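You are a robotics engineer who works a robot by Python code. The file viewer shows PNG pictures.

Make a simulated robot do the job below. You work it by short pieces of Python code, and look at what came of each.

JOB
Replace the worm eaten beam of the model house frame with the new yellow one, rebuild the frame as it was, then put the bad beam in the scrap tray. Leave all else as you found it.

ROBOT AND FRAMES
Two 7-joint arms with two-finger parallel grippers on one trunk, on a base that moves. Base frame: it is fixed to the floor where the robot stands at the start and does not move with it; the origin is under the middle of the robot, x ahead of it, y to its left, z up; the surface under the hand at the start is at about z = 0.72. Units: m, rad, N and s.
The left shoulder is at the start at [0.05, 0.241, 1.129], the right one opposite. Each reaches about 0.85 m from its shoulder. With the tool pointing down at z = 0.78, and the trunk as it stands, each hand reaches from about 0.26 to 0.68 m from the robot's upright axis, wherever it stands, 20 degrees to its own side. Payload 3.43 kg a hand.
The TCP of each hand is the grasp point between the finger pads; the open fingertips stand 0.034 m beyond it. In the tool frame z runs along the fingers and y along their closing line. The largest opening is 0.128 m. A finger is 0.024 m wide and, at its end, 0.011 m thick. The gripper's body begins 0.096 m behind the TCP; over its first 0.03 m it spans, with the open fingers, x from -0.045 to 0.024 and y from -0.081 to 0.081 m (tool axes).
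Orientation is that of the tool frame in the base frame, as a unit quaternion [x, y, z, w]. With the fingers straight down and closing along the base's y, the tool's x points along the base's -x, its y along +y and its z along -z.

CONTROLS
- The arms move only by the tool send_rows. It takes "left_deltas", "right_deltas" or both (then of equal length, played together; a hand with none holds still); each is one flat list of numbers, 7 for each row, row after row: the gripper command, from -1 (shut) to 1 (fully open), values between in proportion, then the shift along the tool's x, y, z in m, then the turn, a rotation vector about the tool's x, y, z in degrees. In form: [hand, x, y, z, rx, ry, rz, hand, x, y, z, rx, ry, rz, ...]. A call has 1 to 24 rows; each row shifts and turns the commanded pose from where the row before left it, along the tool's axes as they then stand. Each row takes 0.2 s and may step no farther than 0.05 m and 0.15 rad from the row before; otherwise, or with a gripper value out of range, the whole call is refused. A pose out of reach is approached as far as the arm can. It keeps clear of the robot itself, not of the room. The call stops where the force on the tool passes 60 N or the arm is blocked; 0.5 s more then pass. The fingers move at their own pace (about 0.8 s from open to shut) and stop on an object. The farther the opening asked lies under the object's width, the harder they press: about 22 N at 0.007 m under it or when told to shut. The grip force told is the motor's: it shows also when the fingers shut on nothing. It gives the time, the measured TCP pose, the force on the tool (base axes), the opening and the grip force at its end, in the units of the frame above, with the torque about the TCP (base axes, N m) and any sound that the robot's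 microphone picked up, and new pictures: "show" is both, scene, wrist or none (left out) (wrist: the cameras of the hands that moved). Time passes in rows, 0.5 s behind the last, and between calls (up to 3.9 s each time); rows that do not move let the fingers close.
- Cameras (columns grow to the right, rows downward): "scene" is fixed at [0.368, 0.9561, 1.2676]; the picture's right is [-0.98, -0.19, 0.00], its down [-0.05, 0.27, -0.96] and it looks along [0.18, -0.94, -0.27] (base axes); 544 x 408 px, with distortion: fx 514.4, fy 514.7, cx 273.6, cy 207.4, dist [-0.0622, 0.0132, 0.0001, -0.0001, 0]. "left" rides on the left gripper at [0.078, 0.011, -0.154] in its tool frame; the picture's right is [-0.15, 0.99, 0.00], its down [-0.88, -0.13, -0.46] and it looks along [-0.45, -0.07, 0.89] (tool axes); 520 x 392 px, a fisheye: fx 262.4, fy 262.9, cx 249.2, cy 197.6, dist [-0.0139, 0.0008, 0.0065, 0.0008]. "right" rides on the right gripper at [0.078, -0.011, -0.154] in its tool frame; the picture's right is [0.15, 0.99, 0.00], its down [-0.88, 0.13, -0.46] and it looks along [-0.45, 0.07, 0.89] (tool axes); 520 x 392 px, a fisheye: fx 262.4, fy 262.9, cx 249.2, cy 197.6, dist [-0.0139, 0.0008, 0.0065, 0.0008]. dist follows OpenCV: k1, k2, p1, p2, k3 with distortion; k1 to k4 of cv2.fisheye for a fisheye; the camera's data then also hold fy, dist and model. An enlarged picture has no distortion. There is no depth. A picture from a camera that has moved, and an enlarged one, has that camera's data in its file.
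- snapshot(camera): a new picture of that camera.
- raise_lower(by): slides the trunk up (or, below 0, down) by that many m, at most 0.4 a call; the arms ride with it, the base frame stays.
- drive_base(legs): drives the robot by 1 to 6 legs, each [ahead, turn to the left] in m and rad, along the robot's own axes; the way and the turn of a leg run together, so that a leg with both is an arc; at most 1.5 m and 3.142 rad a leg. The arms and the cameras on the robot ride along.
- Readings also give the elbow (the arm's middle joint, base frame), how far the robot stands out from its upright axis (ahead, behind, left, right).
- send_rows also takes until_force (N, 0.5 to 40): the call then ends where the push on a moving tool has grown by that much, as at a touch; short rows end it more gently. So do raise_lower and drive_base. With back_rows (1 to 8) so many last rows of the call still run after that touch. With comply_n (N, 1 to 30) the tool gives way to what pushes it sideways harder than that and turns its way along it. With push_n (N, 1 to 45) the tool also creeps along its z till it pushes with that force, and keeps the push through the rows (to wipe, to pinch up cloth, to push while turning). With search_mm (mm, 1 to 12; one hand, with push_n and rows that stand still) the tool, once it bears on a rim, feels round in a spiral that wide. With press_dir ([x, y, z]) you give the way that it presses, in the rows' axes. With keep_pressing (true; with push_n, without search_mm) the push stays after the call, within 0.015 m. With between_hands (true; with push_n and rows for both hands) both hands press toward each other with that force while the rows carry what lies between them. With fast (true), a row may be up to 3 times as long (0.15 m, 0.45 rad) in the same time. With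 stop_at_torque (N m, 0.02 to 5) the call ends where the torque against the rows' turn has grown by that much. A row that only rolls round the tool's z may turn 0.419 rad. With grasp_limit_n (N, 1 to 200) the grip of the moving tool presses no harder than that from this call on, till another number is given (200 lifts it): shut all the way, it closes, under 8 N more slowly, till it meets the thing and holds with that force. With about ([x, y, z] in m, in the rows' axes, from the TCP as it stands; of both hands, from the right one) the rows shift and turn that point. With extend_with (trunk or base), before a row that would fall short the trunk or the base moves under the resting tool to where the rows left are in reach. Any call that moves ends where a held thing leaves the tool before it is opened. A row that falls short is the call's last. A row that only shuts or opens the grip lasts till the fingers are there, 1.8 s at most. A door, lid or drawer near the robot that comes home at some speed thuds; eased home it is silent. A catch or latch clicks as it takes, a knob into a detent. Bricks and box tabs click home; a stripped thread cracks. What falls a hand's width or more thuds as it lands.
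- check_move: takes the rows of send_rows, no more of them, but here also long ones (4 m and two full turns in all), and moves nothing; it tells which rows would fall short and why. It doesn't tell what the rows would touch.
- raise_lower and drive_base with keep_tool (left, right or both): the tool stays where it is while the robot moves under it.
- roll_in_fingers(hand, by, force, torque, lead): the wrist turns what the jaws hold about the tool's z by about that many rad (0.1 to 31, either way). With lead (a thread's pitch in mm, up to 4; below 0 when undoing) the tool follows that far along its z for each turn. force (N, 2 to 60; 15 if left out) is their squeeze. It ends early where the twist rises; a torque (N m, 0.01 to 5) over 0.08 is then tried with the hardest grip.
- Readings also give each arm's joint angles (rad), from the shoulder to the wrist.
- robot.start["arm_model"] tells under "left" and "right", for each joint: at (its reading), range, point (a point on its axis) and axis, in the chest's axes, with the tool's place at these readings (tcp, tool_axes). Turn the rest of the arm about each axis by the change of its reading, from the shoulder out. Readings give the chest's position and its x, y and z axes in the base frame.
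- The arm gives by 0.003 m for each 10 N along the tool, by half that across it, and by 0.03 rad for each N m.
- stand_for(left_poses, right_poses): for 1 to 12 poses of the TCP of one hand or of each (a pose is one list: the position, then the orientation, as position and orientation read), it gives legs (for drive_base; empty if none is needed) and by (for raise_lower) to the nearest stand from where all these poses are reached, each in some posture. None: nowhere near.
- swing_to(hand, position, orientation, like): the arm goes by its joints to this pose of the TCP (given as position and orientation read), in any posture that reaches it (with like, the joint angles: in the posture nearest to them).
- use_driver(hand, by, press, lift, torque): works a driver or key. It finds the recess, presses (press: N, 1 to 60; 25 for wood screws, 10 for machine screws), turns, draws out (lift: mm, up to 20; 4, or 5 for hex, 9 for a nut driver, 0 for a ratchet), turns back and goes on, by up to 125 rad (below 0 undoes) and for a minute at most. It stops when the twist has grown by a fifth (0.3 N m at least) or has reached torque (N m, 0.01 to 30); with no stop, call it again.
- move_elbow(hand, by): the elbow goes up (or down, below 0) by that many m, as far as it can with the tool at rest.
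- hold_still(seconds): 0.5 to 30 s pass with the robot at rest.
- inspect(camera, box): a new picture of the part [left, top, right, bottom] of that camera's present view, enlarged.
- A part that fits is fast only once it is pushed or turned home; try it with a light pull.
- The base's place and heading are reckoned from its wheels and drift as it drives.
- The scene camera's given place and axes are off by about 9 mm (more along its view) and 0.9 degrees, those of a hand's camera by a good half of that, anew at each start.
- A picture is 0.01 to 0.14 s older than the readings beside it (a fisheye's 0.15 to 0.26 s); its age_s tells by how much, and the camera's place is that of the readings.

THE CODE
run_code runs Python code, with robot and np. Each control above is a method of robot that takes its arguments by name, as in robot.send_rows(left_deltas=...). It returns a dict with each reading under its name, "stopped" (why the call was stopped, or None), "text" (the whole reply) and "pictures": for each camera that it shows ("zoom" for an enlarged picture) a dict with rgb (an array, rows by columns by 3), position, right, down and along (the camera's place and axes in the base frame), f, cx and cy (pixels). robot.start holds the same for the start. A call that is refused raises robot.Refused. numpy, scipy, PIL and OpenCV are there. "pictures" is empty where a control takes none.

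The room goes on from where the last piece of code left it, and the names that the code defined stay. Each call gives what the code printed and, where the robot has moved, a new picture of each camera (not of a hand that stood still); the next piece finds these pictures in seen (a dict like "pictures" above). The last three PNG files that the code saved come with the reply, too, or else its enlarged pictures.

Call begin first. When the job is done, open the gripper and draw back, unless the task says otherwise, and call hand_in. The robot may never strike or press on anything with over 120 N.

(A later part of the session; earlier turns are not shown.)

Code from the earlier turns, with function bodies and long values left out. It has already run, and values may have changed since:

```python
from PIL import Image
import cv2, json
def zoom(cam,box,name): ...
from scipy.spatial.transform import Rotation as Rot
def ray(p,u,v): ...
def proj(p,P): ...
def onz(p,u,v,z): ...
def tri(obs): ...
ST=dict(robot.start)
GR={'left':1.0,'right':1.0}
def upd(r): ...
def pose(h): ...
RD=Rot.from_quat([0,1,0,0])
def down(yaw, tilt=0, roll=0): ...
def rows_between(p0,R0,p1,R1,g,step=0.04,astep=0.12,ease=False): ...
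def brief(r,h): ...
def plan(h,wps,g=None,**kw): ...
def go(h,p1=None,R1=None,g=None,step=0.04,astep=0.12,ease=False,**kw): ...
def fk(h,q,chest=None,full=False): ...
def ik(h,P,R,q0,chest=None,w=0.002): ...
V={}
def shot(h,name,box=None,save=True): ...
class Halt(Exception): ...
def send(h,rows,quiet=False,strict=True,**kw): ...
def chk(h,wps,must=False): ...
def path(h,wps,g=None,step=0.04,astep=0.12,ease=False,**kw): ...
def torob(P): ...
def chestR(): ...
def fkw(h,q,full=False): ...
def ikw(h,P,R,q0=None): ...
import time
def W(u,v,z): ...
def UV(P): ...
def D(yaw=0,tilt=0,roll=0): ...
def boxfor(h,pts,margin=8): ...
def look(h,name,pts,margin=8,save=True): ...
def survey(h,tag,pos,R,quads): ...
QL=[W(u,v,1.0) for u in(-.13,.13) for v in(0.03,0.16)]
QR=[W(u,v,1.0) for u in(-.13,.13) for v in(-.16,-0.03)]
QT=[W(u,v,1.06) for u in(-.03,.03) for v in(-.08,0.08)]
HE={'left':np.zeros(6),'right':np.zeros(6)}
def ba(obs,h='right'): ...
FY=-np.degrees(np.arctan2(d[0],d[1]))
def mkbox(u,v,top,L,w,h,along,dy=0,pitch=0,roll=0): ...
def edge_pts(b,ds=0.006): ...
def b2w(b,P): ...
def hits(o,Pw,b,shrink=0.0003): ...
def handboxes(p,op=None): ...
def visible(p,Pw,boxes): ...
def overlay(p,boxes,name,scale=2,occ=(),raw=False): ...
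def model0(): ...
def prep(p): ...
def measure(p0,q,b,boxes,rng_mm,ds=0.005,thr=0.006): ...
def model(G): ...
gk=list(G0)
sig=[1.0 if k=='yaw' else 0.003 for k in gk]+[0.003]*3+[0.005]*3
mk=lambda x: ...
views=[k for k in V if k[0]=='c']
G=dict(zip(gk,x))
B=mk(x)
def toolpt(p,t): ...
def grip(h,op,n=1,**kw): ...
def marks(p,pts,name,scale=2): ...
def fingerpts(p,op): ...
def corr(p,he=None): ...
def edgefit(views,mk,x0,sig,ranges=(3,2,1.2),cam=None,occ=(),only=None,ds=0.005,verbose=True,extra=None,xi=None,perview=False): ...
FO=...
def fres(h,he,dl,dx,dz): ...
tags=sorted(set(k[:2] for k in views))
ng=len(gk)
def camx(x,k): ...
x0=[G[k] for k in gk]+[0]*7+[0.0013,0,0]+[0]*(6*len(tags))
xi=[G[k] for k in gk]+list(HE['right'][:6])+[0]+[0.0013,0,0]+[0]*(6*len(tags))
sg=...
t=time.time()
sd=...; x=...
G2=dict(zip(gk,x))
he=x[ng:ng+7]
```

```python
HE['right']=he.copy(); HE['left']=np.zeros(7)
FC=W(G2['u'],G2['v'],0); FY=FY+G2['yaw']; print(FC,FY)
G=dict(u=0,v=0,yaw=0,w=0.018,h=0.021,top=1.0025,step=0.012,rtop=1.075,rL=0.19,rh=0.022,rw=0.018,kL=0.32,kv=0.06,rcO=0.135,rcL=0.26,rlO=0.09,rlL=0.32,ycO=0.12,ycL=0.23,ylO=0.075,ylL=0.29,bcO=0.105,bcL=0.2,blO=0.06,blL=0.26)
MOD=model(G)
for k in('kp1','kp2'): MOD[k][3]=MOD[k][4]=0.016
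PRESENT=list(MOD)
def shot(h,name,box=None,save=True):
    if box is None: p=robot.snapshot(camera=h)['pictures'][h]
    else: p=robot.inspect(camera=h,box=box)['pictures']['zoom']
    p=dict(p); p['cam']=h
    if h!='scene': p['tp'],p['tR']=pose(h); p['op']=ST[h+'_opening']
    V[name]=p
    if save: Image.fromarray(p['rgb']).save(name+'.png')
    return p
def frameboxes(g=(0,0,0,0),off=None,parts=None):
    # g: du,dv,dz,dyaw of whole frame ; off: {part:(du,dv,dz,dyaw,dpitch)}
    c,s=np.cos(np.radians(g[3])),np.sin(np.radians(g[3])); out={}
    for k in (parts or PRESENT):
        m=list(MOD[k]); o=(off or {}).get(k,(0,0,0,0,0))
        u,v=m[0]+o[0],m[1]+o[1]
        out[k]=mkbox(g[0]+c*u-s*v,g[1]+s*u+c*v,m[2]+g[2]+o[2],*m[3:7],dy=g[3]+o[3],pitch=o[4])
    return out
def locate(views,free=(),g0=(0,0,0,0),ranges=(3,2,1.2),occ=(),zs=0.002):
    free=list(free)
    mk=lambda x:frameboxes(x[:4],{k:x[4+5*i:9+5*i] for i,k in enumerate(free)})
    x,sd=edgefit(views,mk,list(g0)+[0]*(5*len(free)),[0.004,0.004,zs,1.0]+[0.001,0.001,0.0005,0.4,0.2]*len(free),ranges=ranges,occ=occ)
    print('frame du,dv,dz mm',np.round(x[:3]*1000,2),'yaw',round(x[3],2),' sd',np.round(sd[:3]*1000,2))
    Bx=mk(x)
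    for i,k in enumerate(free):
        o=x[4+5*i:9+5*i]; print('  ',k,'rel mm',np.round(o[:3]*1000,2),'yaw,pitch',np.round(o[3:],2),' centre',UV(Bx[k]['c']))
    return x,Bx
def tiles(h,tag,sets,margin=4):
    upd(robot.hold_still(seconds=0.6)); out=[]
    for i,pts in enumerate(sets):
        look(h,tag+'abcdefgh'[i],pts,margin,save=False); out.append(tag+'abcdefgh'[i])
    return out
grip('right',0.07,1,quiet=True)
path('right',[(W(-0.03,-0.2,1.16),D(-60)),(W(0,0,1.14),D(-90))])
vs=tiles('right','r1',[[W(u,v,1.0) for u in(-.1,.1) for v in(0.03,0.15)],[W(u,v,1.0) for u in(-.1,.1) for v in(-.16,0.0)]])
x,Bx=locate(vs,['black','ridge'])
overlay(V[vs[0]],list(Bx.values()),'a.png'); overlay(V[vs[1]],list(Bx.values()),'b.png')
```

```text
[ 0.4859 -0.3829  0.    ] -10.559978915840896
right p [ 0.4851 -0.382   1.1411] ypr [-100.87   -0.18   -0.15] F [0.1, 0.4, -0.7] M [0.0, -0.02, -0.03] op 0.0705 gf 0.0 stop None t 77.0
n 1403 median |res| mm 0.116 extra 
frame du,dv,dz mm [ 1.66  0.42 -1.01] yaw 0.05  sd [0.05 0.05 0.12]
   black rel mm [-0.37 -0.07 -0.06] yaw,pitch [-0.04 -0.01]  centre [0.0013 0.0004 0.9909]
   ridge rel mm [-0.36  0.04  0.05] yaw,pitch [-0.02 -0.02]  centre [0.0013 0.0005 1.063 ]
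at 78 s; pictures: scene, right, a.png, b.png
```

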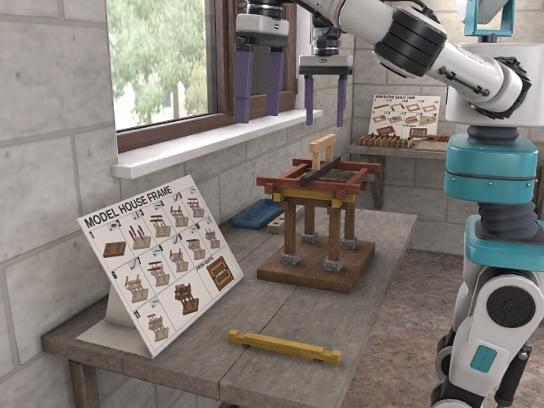

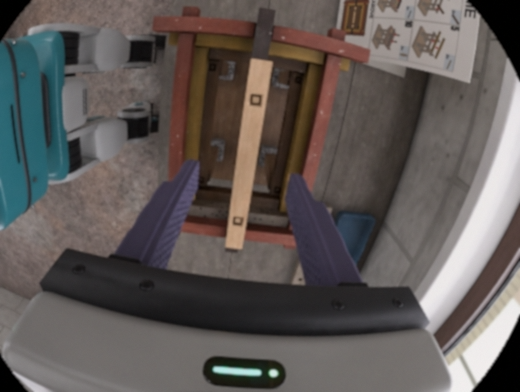

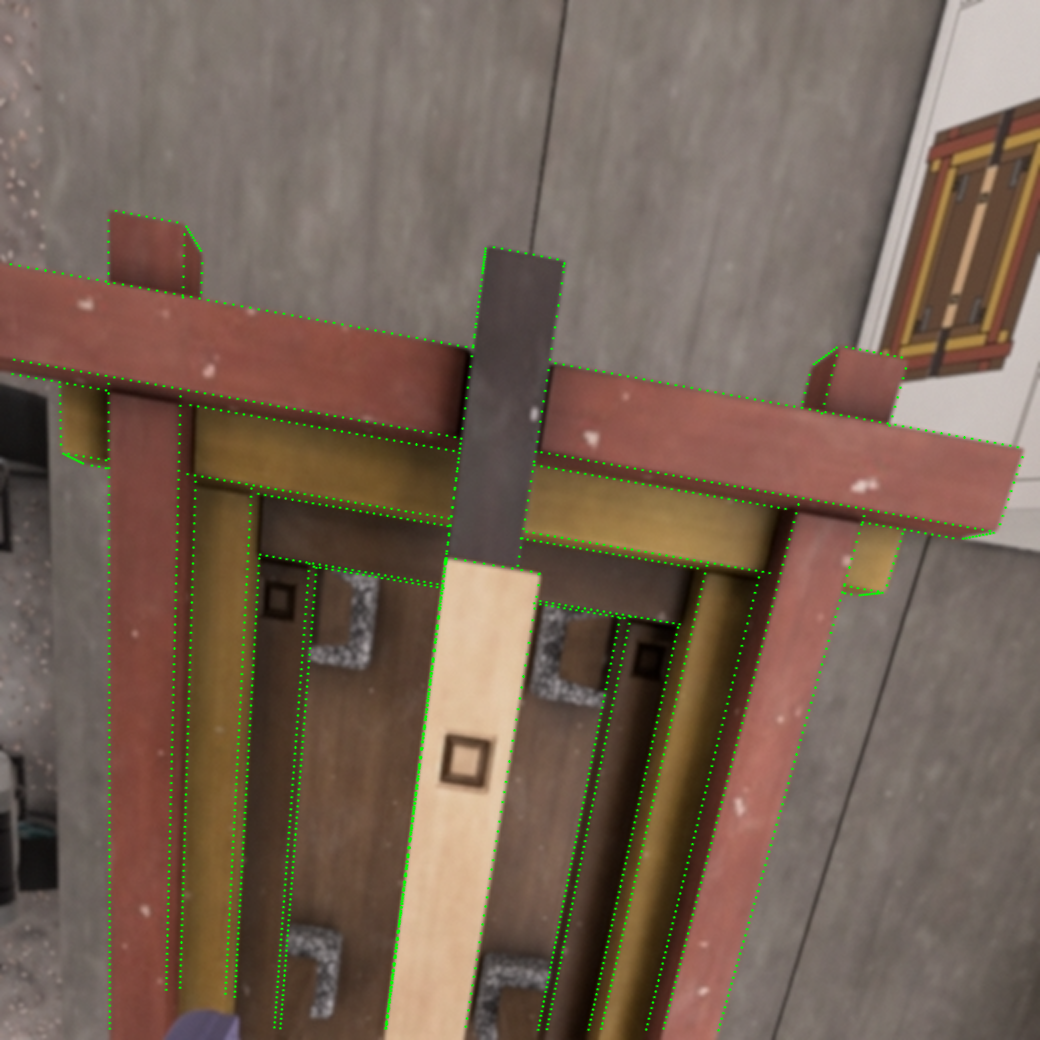

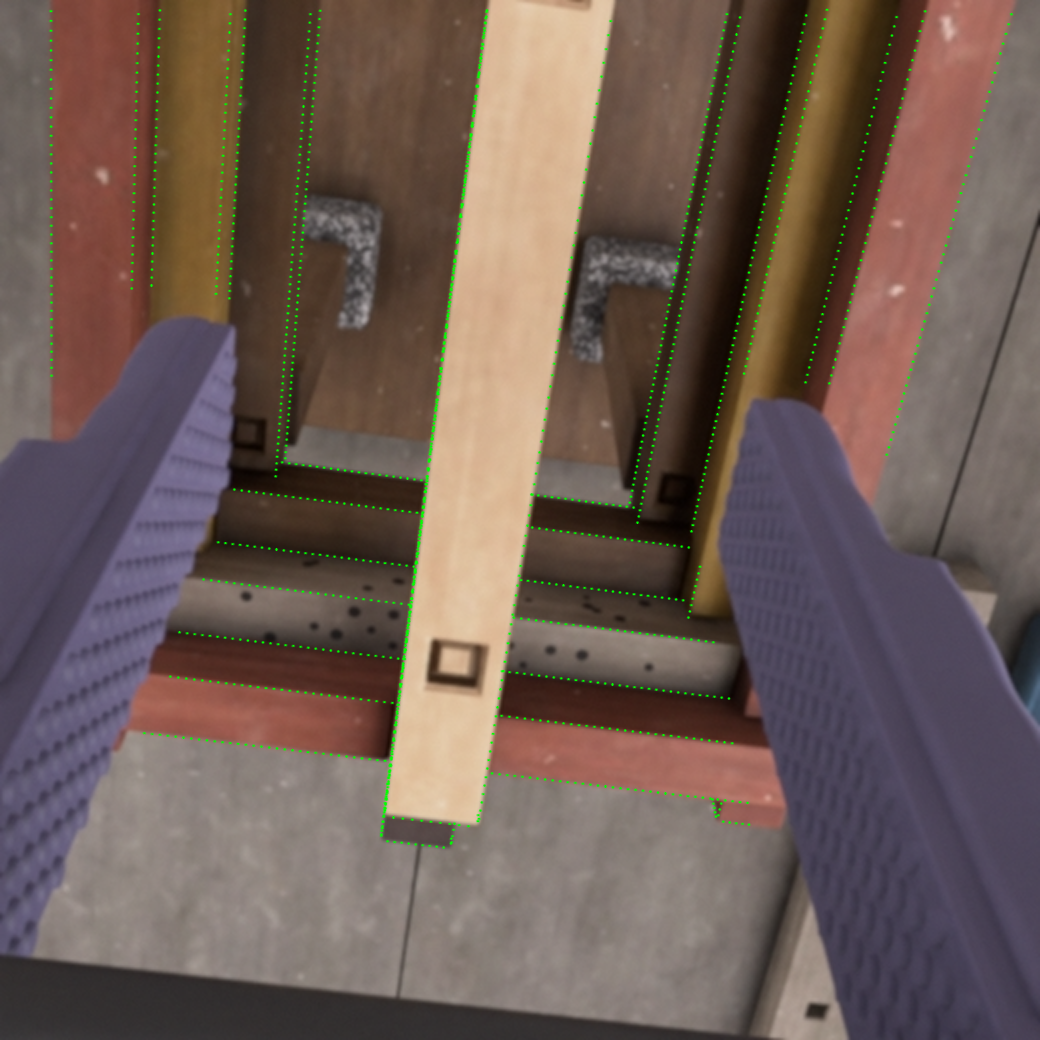

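```python
def err(h,P,R):
    p,r=pose(h); return (np.array(P)-p),(R*r.inv()).as_rotvec()
def show_err(h,P,R):
    e,a=err(h,P,R); Rz=Rot.from_euler('z',-FY,degrees=True)
    print('  err mm',np.round(Rz.apply(e)*1000,2),'deg',np.round(np.degrees(Rz.apply(a)),2))
P=W(0.0013,0.0004,1.14); R=D(-90)
show_err('right',P,R)
for i in range(4):
    go('right',P,R,quiet=True); show_err('right',P,R)
for i in range(2):
    send('right',[[GR['right'],0,0,0,0,0,0]]*2,quiet=True); show_err('right',P,R)
print(ST['right_orientation'],ST['chest position'])
```

```text
err mm [ 2.4  -0.22 -1.3 ] deg [0.   0.   0.15]
  err mm [-2.29 -0.68  0.6 ] deg [ 0.09 -0.07  0.15]
  err mm [2.48 1.53 1.  ] deg [0.   0.   0.15]
  err mm [-0.76  0.92 -1.2 ] deg [ 0.    0.   -0.33]
  err mm [ 0.07  0.27 -0.8 ] deg [0.   0.   0.15]
  err mm [ 0.05  0.36 -0.8 ] deg [0.   0.   0.15]
  err mm [ 0.05  0.36 -0.9 ] deg [0.   0.   0.15]
[0.77, 0.638, 0.0, 0.0] [0.0439, -0.3005, 1.2225]
at 81 s; pictures: scene
```

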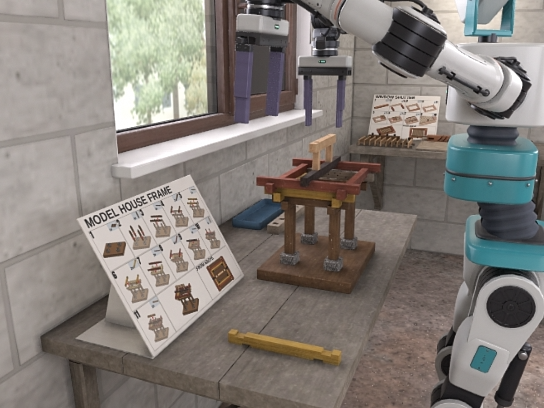

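```python
import io,contextlib
def quietly(f,*a,**k):
    with contextlib.redirect_stdout(io.StringIO()): return f(*a,**k)
setA=[[W(u,v,1.0) for u in(-.1,.1) for v in(-0.1,0.15)]]
cmd=np.zeros(3)
for d in [(0,0,0),(0,1,0),(0,1,0),(0,1,0),(0,-1,0),(0,-1,0),(0,-1,0),(0,3,0),(0,-3,0),(1,0,0),(1,0,0),(-1,0,0),(-1,0,0),(0,0,2),(0,0,2),(0,0,-2),(0,0,-2)]:
    d=np.array(d)/1000; cmd+=d
    send('right',[[GR['right'],*d,0,0,0]],quiet=True)
    vs=tiles('right','t',setA); x,_=quietly(locate,vs)
    p,R_=pose('right'); rd=UV(p)-[0,0,1.14]; e=np.degrees((R_*D(-90).inv()).as_rotvec())
    print('cmd uvz',np.round(np.array([cmd[1],cmd[0],-cmd[2]])*1000,1),'read',np.round(rd*1000,2),np.round(e,2),'frame seen',np.round(x[:3]*1000,2),round(x[3],2),'true',np.round((rd-x[:3])*1000,2))
```

```text
cmd uvz [ 0.  0. -0.] read [1.25 0.04 0.9 ] [ 0.    0.   -0.15] frame seen [ 2.49  0.4  -2.32] 0.02 true [-1.24 -0.37  3.22]
cmd uvz [ 1.  0. -0.] read [ 1.42  0.17 -0.9 ] [ 0.    0.   -0.15] frame seen [ 0.67  0.49 -1.57] -0.0 true [ 0.76 -0.32  0.67]
cmd uvz [ 2.  0. -0.] read [ 1.9  -1.27 -1.4 ] [ 0.    0.   -0.15] frame seen [ 1.5  -0.68 -0.92] -0.0 true [ 0.39 -0.59 -0.48]
cmd uvz [ 3.  0. -0.] read [ 5.06 -0.78 -2.5 ] [ 0.    0.   -0.15] frame seen [ 0.74  1.22 -1.61] 0.04 true [ 4.32 -2.   -0.89]
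cmd uvz [ 2.  0. -0.] read [ 3.3 -0.6 -2. ] [ 0.    0.   -0.15] frame seen [ 1.74  0.77 -1.83] 0.08 true [ 1.56 -1.37 -0.17]
cmd uvz [ 1.  0. -0.] read [ 3.38  0.03 -2.1 ] [ 0.    0.   -0.15] frame seen [ 2.82  0.05 -2.2 ] 0.04 true [ 0.57 -0.02  0.1 ]
cmd uvz [ 0.  0. -0.] read [ 3.38  0.03 -2.2 ] [ 0.    0.   -0.15] frame seen [ 2.78  0.06 -2.28] 0.04 true [ 0.6  -0.03  0.08]
cmd uvz [ 3.  0. -0.] read [ 5.7   0.15 -1.5 ] [ 0.    0.   -0.15] frame seen [ 1.31 -0.17 -0.61] 0.08 true [ 4.39  0.33 -0.89]
cmd uvz [ 0.  0. -0.] read [ 0.95 -1.65 -0.5 ] [ 0.    0.   -0.15] frame seen [ 1.86  0.21 -0.64] 0.0 true [-0.91 -1.86  0.14]
cmd uvz [ 0.  1. -0.] read [ 1.51 -0.83 -1.3 ] [ 0.    0.   -0.15] frame seen [ 1.06  1.09 -1.65] -0.01 true [ 0.45 -1.92  0.35]
cmd uvz [ 0.  2. -0.] read [ 1.99  1.5  -0.1 ] [ 0.    0.   -0.15] frame seen [ 1.36  0.54 -1.88] 0.08 true [0.63 0.96 1.78]
cmd uvz [ 0.  1. -0.] read [ 1.33  0.15 -1.3 ] [ 0.    0.   -0.15] frame seen [ 0.25 -0.82 -1.91] -0.03 true [1.07 0.97 0.61]
cmd uvz [ 0.  0. -0.] read [ 2.4  -0.16 -0.8 ] [ 0.    0.   -0.15] frame seen [ 2.06 -0.46 -1.6 ] -0.04 true [0.34 0.3  0.8 ]
cmd uvz [ 0.  0. -2.] read [ 1.82 -0.87 -2.5 ] [ 0.    0.   -0.15] frame seen [ 1.82 -0.68 -1.  ] 0.04 true [ 0.  -0.2 -1.5]
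cmd uvz [ 0.  0. -4.] read [ 2.39  0.45 -4.6 ] [ 0.    0.   -0.15] frame seen [ 0.97 -0.47 -1.11] 0.14 true [ 1.41  0.92 -3.49]
cmd uvz [ 0.  0. -2.] read [ 2.23  0.22 -3.6 ] [ 0.    0.   -0.15] frame seen [ 1.09  0.24 -1.97] 0.06 true [ 1.14 -0.02 -1.63]
cmd uvz [ 0.  0. -0.] read [ 0.76 -1.17 -2.2 ] [ 0.    0.   -0.15] frame seen [ 1.54  0.02 -1.4 ] 0.02 true [-0.79 -1.19 -0.8 ]
at 99 s; pictures: scene, 223_zoom.png, 227_zoom.png, 231_zoom.png
```

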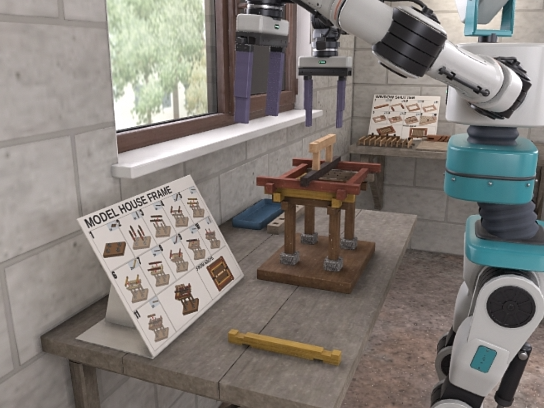

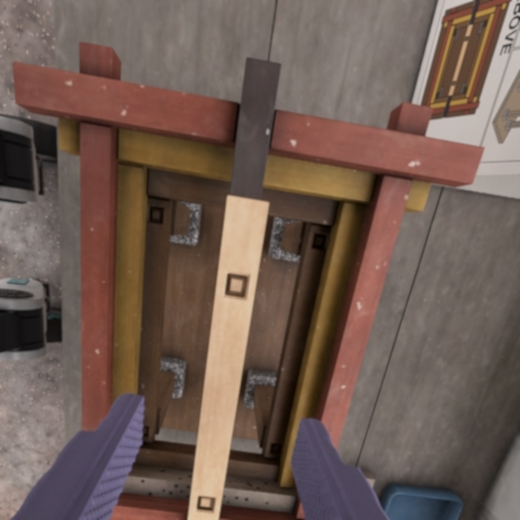

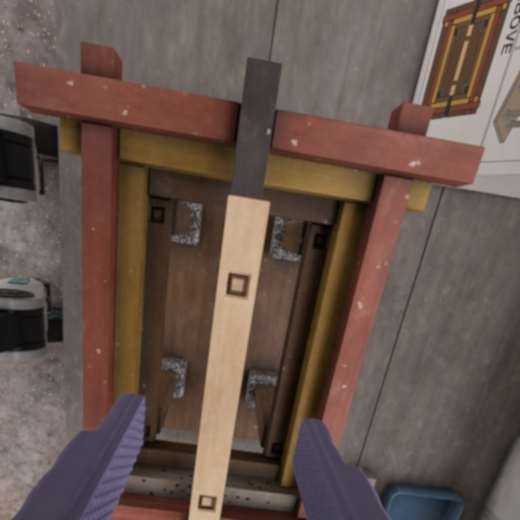

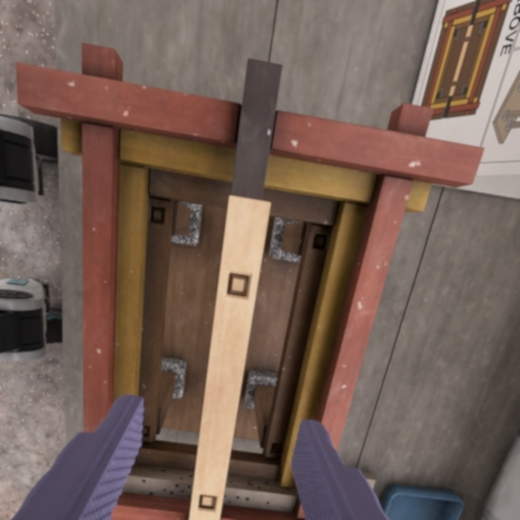

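```python
for k,p in V.items():
    if p['cam']=='right':
        Rc=Rot.from_matrix(np.array([p['right'],p['down'],p['along']]).T)
        print(k,np.round(p['tR'].inv().apply(np.array(p['position'])-p['tp'])*1000,2),np.round((p['tR'].inv()*Rc).as_euler('ZYX',degrees=True),2))
```

```text
s1 [  77.96  -12.59 -154.59] [ 81.69  -0.04 -27.12]
c1a [  78.54  -12.92 -154.01] [ 81.65  -0.06 -27.06]
c1b [  78.54  -12.92 -154.01] [ 81.65  -0.06 -27.06]
c1c [  78.54  -12.92 -154.01] [ 81.65  -0.06 -27.06]
c2a [  76.32  -11.75 -153.22] [ 81.57  -0.17 -27.12]
c2b [  76.32  -11.75 -153.22] [ 81.57  -0.17 -27.12]
c3a [  76.64  -13.49 -153.8 ] [ 81.48  -0.11 -27.07]
c3b [  76.64  -13.49 -153.8 ] [ 81.48  -0.11 -27.07]
c4a [  75.4   -13.05 -152.75] [ 81.61   0.07 -27.11]
c4b [  75.4   -13.05 -152.75] [ 81.61   0.07 -27.11]
c4c [  75.4   -13.05 -152.75] [ 81.61   0.07 -27.11]
c5a [  78.59   -8.81 -153.25] [ 81.73   0.01 -27.05]
c5b [  78.59   -8.81 -153.25] [ 81.73   0.01 -27.05]
c5c [  78.59   -8.81 -153.25] [ 81.73   0.01 -27.05]
c6a [  77.39  -11.68 -152.86] [ 81.56  -0.01 -27.12]
c6b [  77.39  -11.68 -152.86] [ 81.56  -0.01 -27.12]
c6c [  77.39  -11.68 -152.86] [ 81.56  -0.01 -27.12]
c7a [  76.43  -10.77 -153.53] [ 81.75  -0.08 -27.05]
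c7b [  76.43  -10.77 -153.53] [ 81.75  -0.08 -27.05]
c8a [  77.91  -12.43 -154.13] [ 81.57  -0.03 -27.04]
c8b [  77.91  -12.43 -154.13] [ 81.57  -0.03 -27.04]
c9a [  77.11  -11.51 -154.73] [ 81.57   0.02 -27.12]
c9b [  77.11  -11.51 -154.73] [ 81.57   0.02 -27.12]
c9c [  77.11  -11.51 -154.73] [ 81.57   0.02 -27.12]
f1 [  79.1   -12.55 -153.83] [ 81.62  -0.23 -27.18]
f2 [  79.1   -12.55 -153.83] [ 81.62  -0.23 -27.18]
r1a [  77.66  -12.35 -153.5 ] [ 81.61  -0.02 -27.1 ]
r1b [  77.66  -12.35 -153.5 ] [ 81.61  -0.02 -27.1 ]
ta [  78.42  -12.09 -153.9 ] [ 81.6   -0.01 -27.12]
at 99 s; pictures: none, as the robot has not moved
```

```python
CN={'right':(np.array([0.078,-0.011,-0.154]),Rot.from_euler('ZYX',[81.61,-0.03,-27.09],degrees=True)),
    'left':(np.array([0.078,0.011,-0.154]),Rot.from_euler('ZYX',[98.39,0.03,-27.09],degrees=True))}
def camtool(p):
    Rc=Rot.from_matrix(np.array([p['right'],p['down'],p['along']]).T); c,Rn=CN[p['cam']]
    Rt=Rc*Rn.inv(); return np.array(p['position'])-Rt.apply(c),Rt
for k,p in V.items():
    if p['cam']!='scene' and 'avg' not in p:
        t2,R2=camtool(p); p['tp']=(p['tp']+t2)/2; p['tR']=Rot.concatenate([p['tR'],R2]).mean(); p['avg']=1
def corr(p,he=None):
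    if p['cam']=='scene': return p
    he=HE[p['cam']] if he is None else he
    q=dict(p); Rt=p['tR']; c,Rn=CN[p['cam']]
    q['position']=p['tp']+Rt.apply(c+he[:3])
    q['right'],q['down'],q['along']=(Rt*Rot.from_rotvec(he[3:6])*Rn).as_matrix().T
    q['f']=p['f']*(1+he[6])
    if 'fy' in p: q['fy']=p['fy']*(1+he[6])
    return q
views=[k for k in V if k[0]=='c']+['r1a','r1b']; tags=sorted(set(k[:2] for k in views))
def camx(x,k):
    i=tags.index(k[:2]); e=x[14+6*i:20+6*i]; p=dict(V[k])
    p['tp']=p['tp']+e[:3]; p['tR']=Rot.from_rotvec(e[3:])*p['tR']
    return corr(p,x[4:11])
x0=[0]*4+[0]*7+[0.0015,0,0]+[0]*(6*len(tags)); xi=list(x0); xi[4:11]=[0.004,0.004,-0.002,-0.003,0.001,0,0]
sg=[0.005]*3+[1.0]+[0.004]*3+[0.008]*3+[0.005]+[0.001,0.0003,0.0005]+([0.0006]*3+[0.0012]*3)*len(tags)
x,sd=edgefit(views,lambda x:frameboxes(x[:4]),x0,sg,cam=camx,ds=0.012,ranges=(3,2,1.2),extra=lambda x:fres('right',x[4:11],*x[11:14]),xi=xi)
he=x[4:11]; print(x[:4],he[:3],np.degrees(he[3:6]),he[6],x[11:14],sd[:11])
for i,tg in enumerate(tags):
    e=x[14+6*i:20+6*i]; print(tg,np.round(e[:3]*1000,1),np.round(np.degrees(e[3:]),2))
```

```text
n 8381 median |res| mm 0.173 extra [ 0.9 -0.7 -0.1 -0.7 -1.1  0.7  0.2  0.7 -1.2  0.2 -0.4  0.6]
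[ 0.0002  0.0007 -0.0014  0.0838] [ 0.0037  0.0034 -0.0017] [-0.0932  0.0676 -0.0613] -0.001490640922103057 [ 0.0016 -0.0003 -0.0002] [0.0002 0.0002 0.0005 0.0582 0.0002 0.0001 0.0006 0.0005 0.0005 0.001  0.0013]
c1 [-0.3 -0.6 -0. ] [-0.03  0.02  0.02]
c2 [ 0.1 -0.  -0.3] [0.01 0.06 0.03]
c3 [ 0.7  0.3 -0.1] [ 0.01 -0.05  0.05]
c4 [ 0.6 -0.3 -0.2] [-0.05 -0.01 -0.04]
c5 [-0.4  0.7 -0.2] [ 0.03  0.01 -0.05]
c6 [-0.1  0.2 -0.1] [ 0.04 -0.02 -0.02]
c7 [-0.4 -0.2  0.4] [-0.02  0.02 -0.01]
c8 [ 0.2 -0.3  1. ] [ 0.04  0.01 -0.04]
c9 [-0.7  0.5 -0.5] [0.01 0.01 0.06]
r1 [ 0.3 -0.3  0. ] [-0.    0.03  0.01]
at 99 s; pictures: none, as the robot has not moved
```

```python
HE['right']=he.copy(); FC=W(x[0],x[1],0); FY+=x[3]
for k in MOD: MOD[k][2]+=x[2]
print(FC,FY,{k:round(MOD[k][2],4) for k in MOD})
CMD={}
def readpose(h): return np.array(ST[h+'_position'],float), Rot.from_quat(ST[h+'_orientation'])
def pose(h): return CMD[h] if h in CMD else readpose(h)
def sync(h):
    p=dict(robot.snapshot(camera=h)['pictures'][h]); p['cam']=h
    t2,R2=camtool(p); t1,R1=readpose(h)
    CMD[h]=((t1+t2)/2,Rot.concatenate([R1,R2]).mean())
def brief(r,h):
    p=np.array(r[h+'_position']); R=Rot.from_quat(r[h+'_orientation']); Rz=Rot.from_euler('z',-FY,degrees=True)
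    e=(Rz*R*RD.inv()).as_euler('ZYX',degrees=True)
    print(h,'uvz',UV(p),'cmd',UV(pose(h)[0]),'ypr',np.round(e,2),'Fuvz',np.round(Rz.apply(r[h+'_ft_force']),1),'M',np.round(Rz.apply(r[h+'_moment']),2),'op',r[h+'_opening'],'gf',r[h+'_grip_force'],'stop',r['stopped'])
    for l in r['text'].split('\n'):
        if any(w in l.lower() for w in('sound','short','heard','thud','click')): print('   !!',l)
def send(h,rows,quiet=False,strict=True,**kw):
    r=None
    for i in range(0,len(rows),24):
        ch=rows[i:i+24]
        r=upd(robot.send_rows(**{h+'_deltas':[float(x) for row in ch for x in row]},**kw))
        GR[h]=ch[-1][0]
        p,R=pose(h)
        for row in ch:
            p=p+R.apply(row[1:4]); R=R*Rot.from_rotvec(np.radians(row[4:7]))
        CMD[h]=(p,R)
        if 'out of reach' in r['text']:
            sync(h); brief(r,h); raise Halt('short')
        if r['stopped'] or any(k in kw for k in('comply_n','push_n')): sync(h)
        if r['stopped']: break
    if not quiet or r['stopped'] or 'sound' in r['text'].lower(): brief(r,h)
    if r['stopped'] and strict and 'until_force' not in kw: raise Halt(r['stopped'])
    return r
sync('right'); sync('left')
def anchor(h,views,**kw):
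    # put the tracked pose where the pictures say it is, relative to the frame
    x,Bx=locate(views,**kw); p,R=CMD[h]; dR=Rot.from_euler('z',-x[3],degrees=True)
    CMD[h]=(FC+dR.apply(p-W(*x[:3])),dR*R)
    return x
vs=tiles('right','t',setA); anchor('right',vs); print(UV(CMD['right'][0]))
for d in [(0,0,0),(0,1,0),(0,1,0),(0,-1,0),(0,-1,0),(1,0,0),(-1,0,0),(0,0,10),(0,0,-10),(0,20,0),(0,-20,0)]:
    send('right',[[GR['right'],*(np.array(d)/1000),0,0,0]],quiet=True)
    vs=tiles('right','t',setA); x,_=quietly(locate,vs)
    print(d,'frame seen',np.round(x[:3]*1000,2),round(x[3],2))
overlay(V['ta'],list(frameboxes(x[:4]).values()),'a.png',1)
```

```text
[ 0.4862 -0.3822  0.    ] -10.476174479228083 {'ridge': np.float64(1.0736), 'kp1': np.float64(1.0516), 'kp2': np.float64(1.0516), 'black': np.float64(1.0011), 'rc1': np.float64(0.9891), 'rc2': np.float64(0.9891), 'rln': np.float64(0.9771), 'rlf': np.float64(0.9771), 'bad': np.float64(0.9651), 'yc2': np.float64(0.9651), 'yln': np.float64(0.9531), 'ylf': np.float64(0.9531), 'bc1': np.float64(0.9411), 'bc2': np.float64(0.9411), 'bln': np.float64(0.9291), 'blf': np.float64(0.9291)}
n 954 median |res| mm 0.168 extra 
frame du,dv,dz mm [-0.42 -0.47 -0.52] yaw -0.04  sd [0.05 0.06 0.16]
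[ 0.0005 -0.0012  1.1383]
(0, 0, 0) frame seen [-0.01 -0.   -0.02] -0.01
(0, 1, 0) frame seen [ 0.12 -0.34 -0.03] -0.0
(0, 1, 0) frame seen [-0.1   0.17  0.13] 0.01
(0, -1, 0) frame seen [-0.87 -0.73 -0.11] 0.02
(0, -1, 0) frame seen [-0.4   0.94 -0.08] -0.0
(1, 0, 0) frame seen [-0.05  1.01 -0.12] 0.0
(-1, 0, 0) frame seen [-0.35  0.94 -0.05] -0.0
(0, 0, 10) frame seen [-0.16  0.83 -0.04] 0.0
(0, 0, -10) frame seen [-1.17  0.61 -0.04] 0.0
(0, 20, 0) frame seen [-2.43  1.42  0.12] 0.0
(0, -20, 0) frame seen [-2.32  1.25 -0.25] 0.01
at 112 s; pictures: scene, a.png
```

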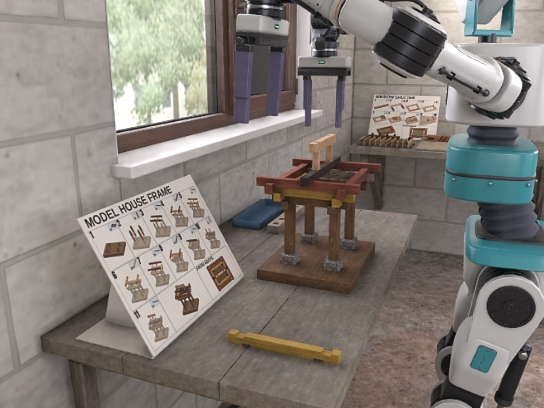

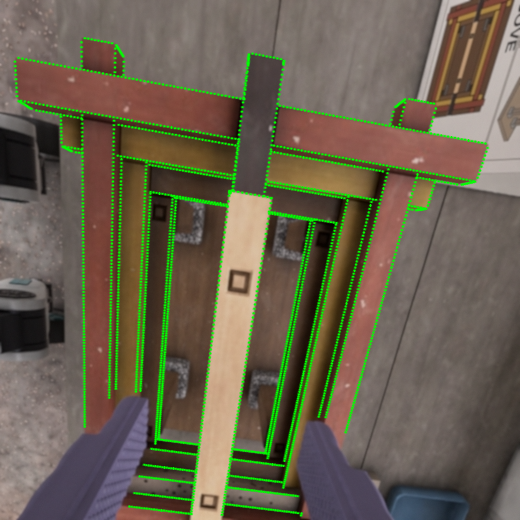

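```python
def peek(lbl):
    look('right','ta',setA[0],4,save=False); x,_=quietly(locate,['ta'])
    print(lbl,'frame seen',np.round(x[:3]*1000,2),round(x[3],2),'chest',ST['chest position'],ST['robot x, y, heading'],'read',np.round(UV(readpose('right')[0])-UV(CMD['right'][0]),4))
for i in range(3):
    upd(robot.hold_still(seconds=2)); peek('hold')
for i in range(3):
    send('right',[[GR['right'],0,0,0,0,0,0]]*3,quiet=True); peek('zero')
for i in range(8):
    send('right',[[GR['right'],0,0,0.002*(-1)**i,0,0,0]],quiet=True); peek('dz')
for i in range(2):
    upd(robot.hold_still(seconds=2)); peek('hold')
overlay(V['ta'],list(frameboxes(x[:4]).values()),'a.png',1)
```

```text
hold frame seen [-2.34  1.28 -0.09] 0.0 chest [0.0439, -0.3005, 1.2224] [0.045, -0.3019, -0.16] read [ 0.0025 -0.0017 -0.0004]
hold frame seen [-2.34  1.28 -0.07] 0.0 chest [0.0439, -0.3005, 1.2224] [0.045, -0.3019, -0.16] read [ 0.0025 -0.0017 -0.0004]
hold frame seen [-2.34  1.28 -0.1 ] 0.0 chest [0.0439, -0.3005, 1.2224] [0.045, -0.3019, -0.16] read [ 0.0025 -0.0017 -0.0004]
zero frame seen [-2.35  1.28 -0.09] 0.0 chest [0.0439, -0.3005, 1.2224] [0.045, -0.3019, -0.16] read [ 0.0025 -0.0017 -0.0004]
zero frame seen [-2.34  1.29 -0.09] 0.0 chest [0.0439, -0.3005, 1.2224] [0.045, -0.3019, -0.16] read [ 0.0025 -0.0017 -0.0004]
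zero frame seen [-2.33  1.28 -0.09] 0.0 chest [0.0439, -0.3005, 1.2224] [0.045, -0.3019, -0.16] read [ 0.0025 -0.0017 -0.0004]
dz frame seen [-2.24  1.24 -1.21] -0.01 chest [0.0439, -0.3005, 1.2224] [0.045, -0.3019, -0.16] read [ 0.0034 -0.0011  0.0007]
dz frame seen [-2.26  1.22  1.35] 0.01 chest [0.0439, -0.3005, 1.2224] [0.045, -0.3019, -0.16] read [ 0.0023 -0.0003 -0.0009]
dz frame seen [-0.84  0.53 -1.01] -0.03 chest [0.0439, -0.3005, 1.2224] [0.045, -0.3019, -0.16] read [ 0.0009  0.0003 -0.0001]
dz frame seen [-0.06  0.8   1.12] -0.0 chest [0.0438, -0.3005, 1.2224] [0.045, -0.3019, -0.16] read [0.0009 0.0005 0.0003]
dz frame seen [-0.51 -0.34 -1.51] 0.0 chest [0.0439, -0.3005, 1.2224] [0.045, -0.3019, -0.16] read [ 0.0004 -0.0005  0.0011]
dz frame seen [-0.08 -0.26  1.02] -0.01 chest [0.0439, -0.3005, 1.2224] [0.045, -0.3019, -0.16] read [ 0.0005  0.0003 -0.0002]
dz frame seen [-0.09 -0.29 -2.02] 0.01 chest [0.0439, -0.3005, 1.2224] [0.045, -0.3019, -0.16] read [ 0.      0.0018 -0.0001]
dz frame seen [-0.32  0.57  0.41] -0.01 chest [0.0439, -0.3006, 1.2224] [0.045, -0.3019, -0.16] read [ 0.0013 -0.0011  0.0006]
hold frame seen [-0.42  0.61 -0.99] -0.0 chest [0.0439, -0.3005, 1.2224] [0.045, -0.3019, -0.16] read [ 0.0013 -0.001   0.0006]
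hold frame seen [-0.44  0.61 -0.96] -0.0 chest [0.0439, -0.3005, 1.2224] [0.045, -0.3019, -0.16] read [ 0.0013 -0.0011  0.0006]
at 128 s; pictures: scene, a.png
```

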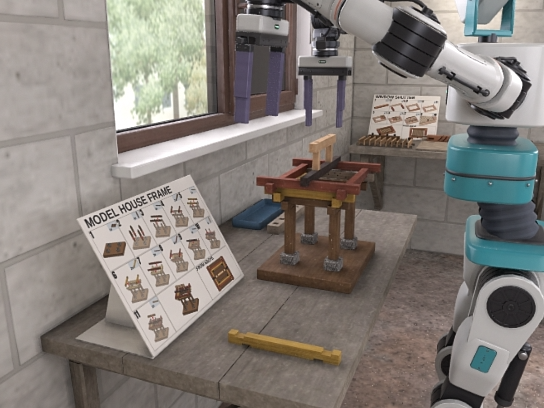

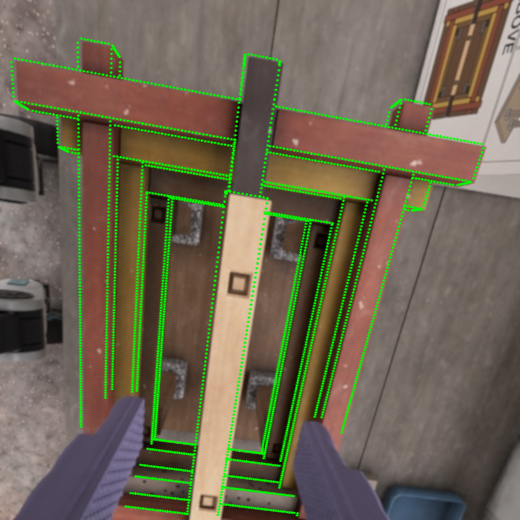

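```python
def truth():
    upd(robot.hold_still(seconds=0.8)); look('right','ta',setA[0],4,save=False); x,_=quietly(locate,['ta'],ranges=(4,2,1.2))
    return UV(CMD['right'][0])-x[:3], UV(readpose('right')[0]), UV(CMD['right'][0])
log=[truth()]
seq=[(0,0,3),(0,0,3),(0,0,-3),(0,0,-3),(0,0,3),(0,0,-3),(0,3,0),(0,-3,0),(3,0,0),(-3,0,0),(0,0,0.5),(0,0,-0.5),(0,.5,0),(0,-.5,0),(0,0,8),(0,0,-8)]
for d in seq:
    send('right',[[GR['right'],*(np.array(d)/1000),0,0,0]],quiet=True); log.append(truth())
    (t0,r0,c0),(t1,r1,c1)=log[-2:]
    print(d,'step error',np.round(((t1-t0)-(c1-c0))*1000,2),' read-true before',np.round((r0-t0)*1000,2),' true-cmd',np.round((t1-c1)*1000,2))
overlay(V['ta'],[],'a.png',1)
```

```text
(0, 0, 3) step error [-0.06  0.08  0.55]  read-true before [ 0.84 -0.43 -0.38]  true-cmd [ 0.38 -0.53  1.54]
(0, 0, 3) step error [ 0.05 -0.04  0.07]  read-true before [ 1.41  1.11 -0.23]  true-cmd [ 0.42 -0.57  1.61]
(0, 0, -3) step error [-0.36  0.8  -0.51]  read-true before [0.98 0.47 0.51]  true-cmd [0.07 0.23 1.1 ]
(0, 0, -3) step error [-0.02 -0.    0.  ]  read-true before [-0.24  0.5  -0.58]  true-cmd [0.05 0.23 1.1 ]
(0, 0, 3) step error [-0.19  0.09 -0.69]  read-true before [ 0.89  1.11 -0.18]  true-cmd [-0.14  0.32  0.41]
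(0, 0, -3) step error [ 0.45 -0.92  0.02]  read-true before [ 1.25 -0.47 -0.6 ]  true-cmd [ 0.31 -0.61  0.44]
(0, 3, 0) step error [-0.51  0.56  0.24]  read-true before [1.03 0.9  0.78]  true-cmd [-0.2  -0.05  0.68]
(0, -3, 0) step error [0.82 0.16 0.08]  read-true before [0.42 0.6  0.43]  true-cmd [0.62 0.11 0.75]
(3, 0, 0) step error [ 0.06 -0.28 -0.36]  read-true before [1.29 0.39 0.56]  true-cmd [ 0.68 -0.16  0.39]
(-3, 0, 0) step error [-1.08  0.37  0.03]  read-true before [-0.52 -0.12 -0.98]  true-cmd [-0.4   0.21  0.42]
(0, 0, 0.5) step error [ 0.32 -0.86  0.4 ]  read-true before [-0.12  0.76 -0.31]  true-cmd [-0.08 -0.66  0.82]
(0, 0, -0.5) step error [ 0.02  0.01 -0.49]  read-true before [-0.5   0.29  0.49]  true-cmd [-0.06 -0.65  0.33]
(0, 0.5, 0) step error [0.16 0.2  0.3 ]  read-true before [-0.42  0.3   0.49]  true-cmd [ 0.1  -0.45  0.63]
(0, -0.5, 0) step error [ 0.53 -0.01  0.99]  read-true before [ 0.95 -0.44  0.38]  true-cmd [ 0.63 -0.46  1.62]
(0, 0, 8) step error [-0.58  0.19 -0.82]  read-true before [-0.31  1.28 -0.1 ]  true-cmd [ 0.05 -0.27  0.8 ]
(0, 0, -8) step error [ 0.06  0.02 -0.98]  read-true before [1.5  1.01 0.42]  true-cmd [ 0.11 -0.25 -0.18]
at 150 s; pictures: scene, a.png
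```

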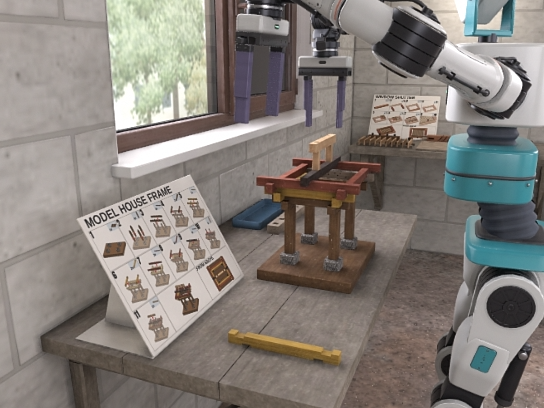

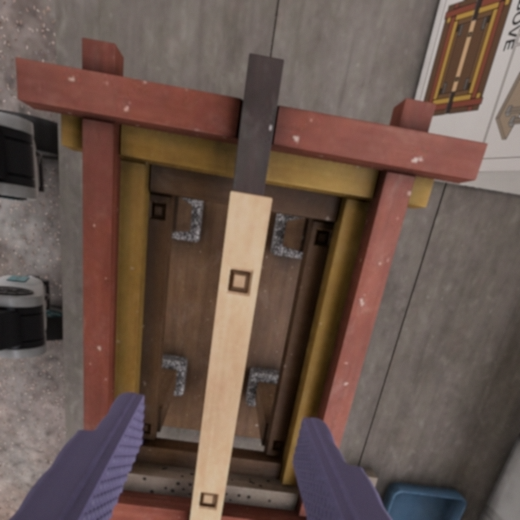

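```python
vs=tiles('right','t',setA); anchor('right',vs)
go('right',W(0,0,1.13),D(-90),g=0.046/0.064-1,quiet=True)
r=go('right',W(0,0,1.017),D(-90),step=0.01,until_force=4)
vs=tiles('right','r2',[[W(u,v,1.0) for u in(-.1,.1) for v in(0.03,0.15)],[W(u,v,1.0) for u in(-.1,.1) for v in(-.16,0.0)]])
x,Bx=locate(vs,['black','ridge'])
overlay(V[vs[0]],list(Bx.values()),'a.png'); overlay(V[vs[1]],list(Bx.values()),'b.png')
zoom('scene',[270,100,380,200],'c.png');
```

```text
n 965 median |res| mm 0.168 extra 
frame du,dv,dz mm [-0.1   0.24  0.22] yaw -0.01  sd [0.05 0.06 0.15]
right uvz [ 0.0013 -0.      1.0191] cmd [0.    0.    1.017] ypr [-89.75   0.     0.  ] Fuvz [-1.   1.3 -1. ] M [-0.04  0.01 -0.02] op 0.0462 gf 0.1 stop None
n 1028 median |res| mm 0.139 extra 
frame du,dv,dz mm [-0.61  0.81 -1.95] yaw -0.28  sd [0.05 0.06 0.1 ]
   black rel mm [-0.06 -0.12 -0.03] yaw,pitch [-0.    0.01]  centre [-0.0007  0.0007  0.9887]
   ridge rel mm [-0.2  -0.18  0.04] yaw,pitch [-0.03 -0.01]  centre [-0.0008  0.0006  1.0607]
at 157 s; pictures: scene, right, a.png, b.png, c.png
```

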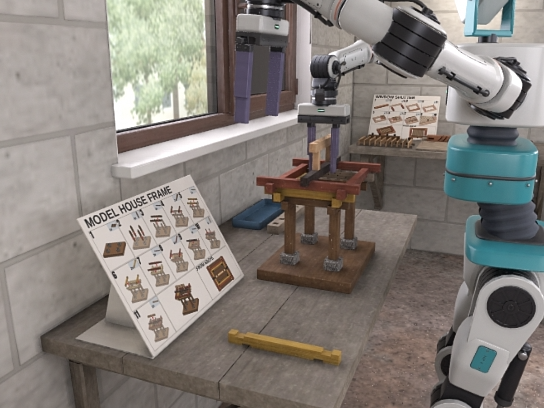

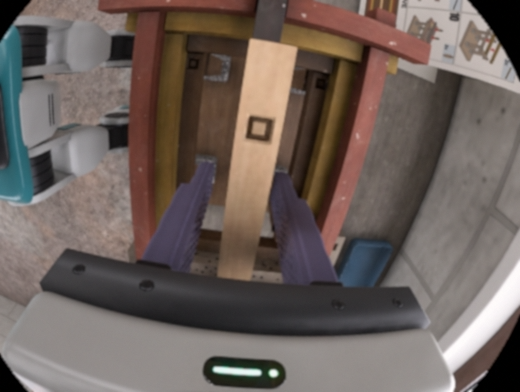

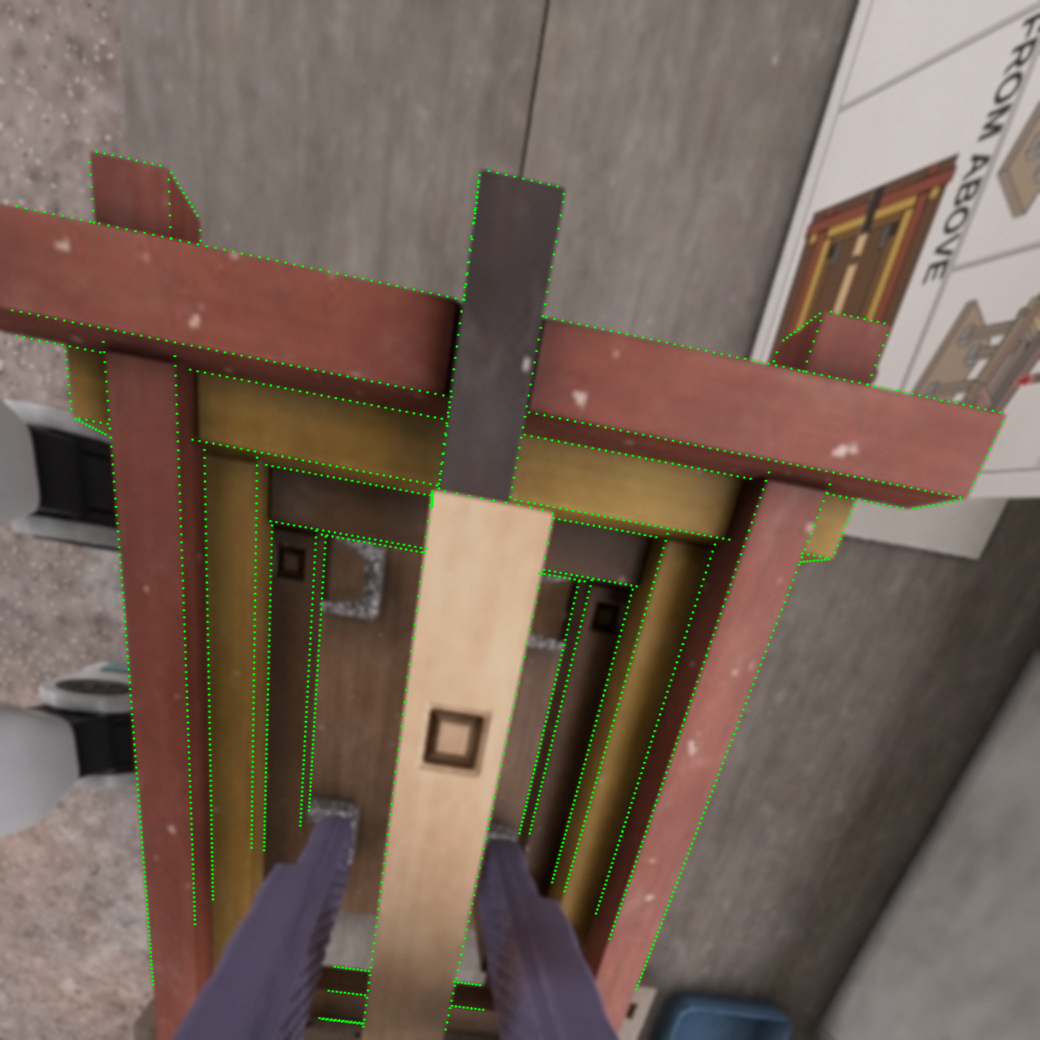

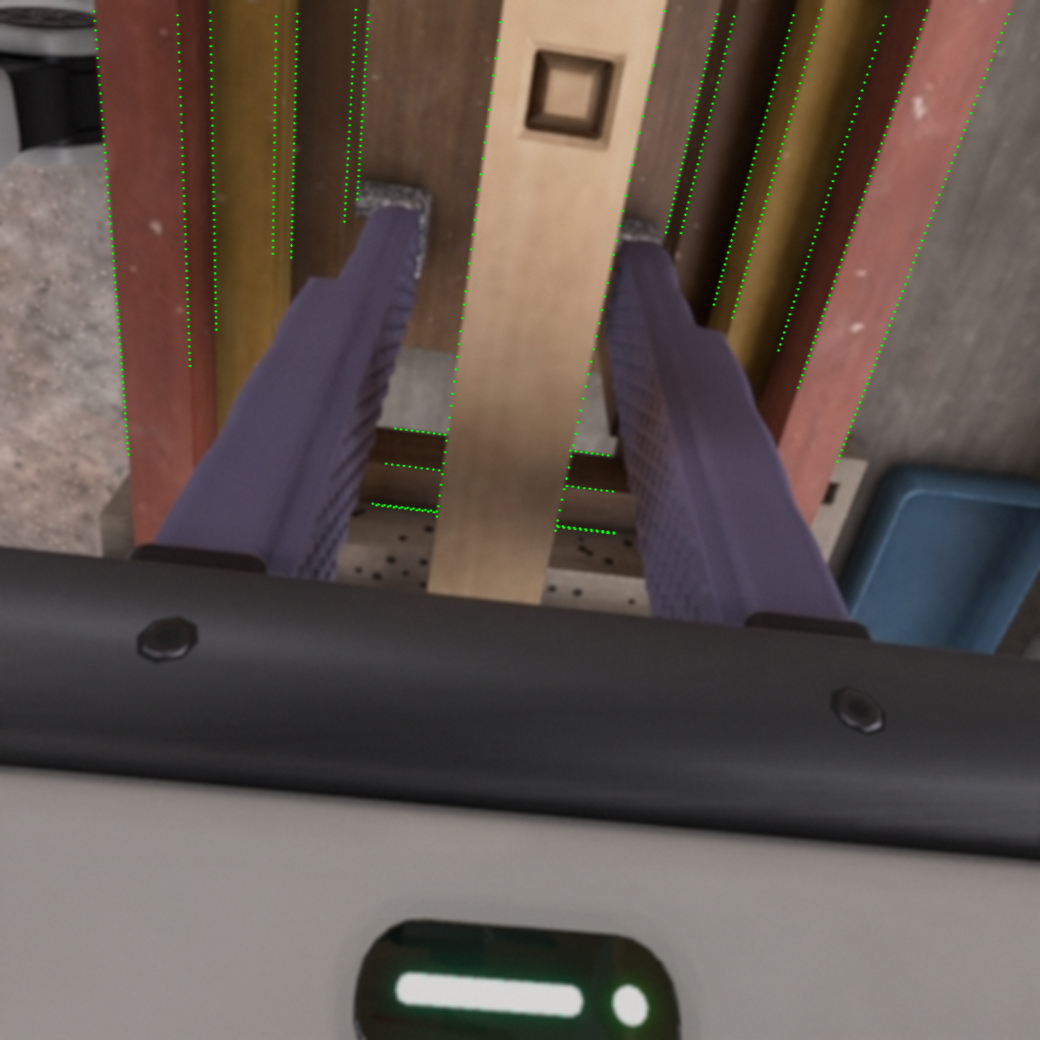

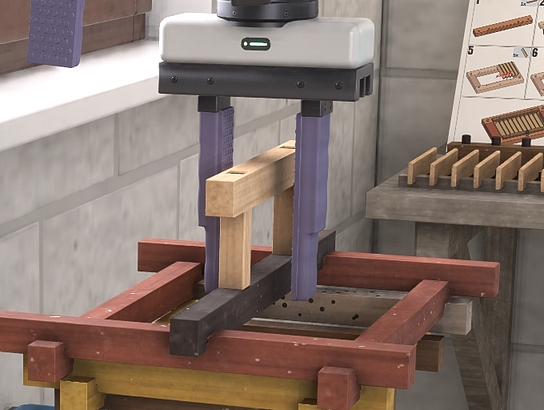

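```python
def reanchor(h,x):
    p,R=CMD[h]; dR=Rot.from_euler('z',-x[3],degrees=True)
    CMD[h]=(FC+dR.apply(p-W(*x[:3])),dR*R)
def force(h,s=1.0,pr=True):
    r=upd(robot.hold_still(seconds=s)); Rz=Rot.from_euler('z',-FY,degrees=True)
    F=Rz.apply(r[h+'_ft_force']); Mm=Rz.apply(r[h+'_moment'])
    if pr: print('  Fuvz',np.round(F,2),'M',np.round(Mm,3),'op',r[h+'_opening'],'gf',r[h+'_grip_force'], [l for l in r['text'].split('\n') if 'sound' in l.lower()])
    return F,Mm
reanchor('right',x)
go('right',W(0,0,1.0165),D(-90),g=0.03/0.064-1)
setR=[[W(u,v,1.0) for u in(-.1,.1) for v in(0.03,0.15)],[W(u,v,1.0) for u in(-.1,.1) for v in(-.16,0.0)]]
vs=tiles('right','r2',setR); x,Bx=locate(vs,['black','ridge'])
force('right',2)
```

```text
right uvz [0.0008 0.0003 1.016 ] cmd [0.     0.     1.0165] ypr [-90.24  -0.02  -0.16] Fuvz [-0.   0.6  0.3] M [ 0.01  0.01 -0.02] op 0.0301 gf 0.1 stop None
n 1060 median |res| mm 0.129 extra 
frame du,dv,dz mm [-0.23 -0.15  0.43] yaw 0.2  sd [0.05 0.06 0.11]
   black rel mm [-0.06 -0.12 -0.03] yaw,pitch [0.01 0.01]  centre [-0.0003 -0.0003  0.991 ]
   ridge rel mm [-0.17 -0.16  0.06] yaw,pitch [ 0.01 -0.01]  centre [-0.0004 -0.0003  1.0631]
  Fuvz [-0.26 -0.25 -1.  ] M [-0.037  0.034  0.   ] op 0.0301 gf 0.0 []
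at 161 s; pictures: scene, right, 415_zoom.png, 417_zoom.png
```

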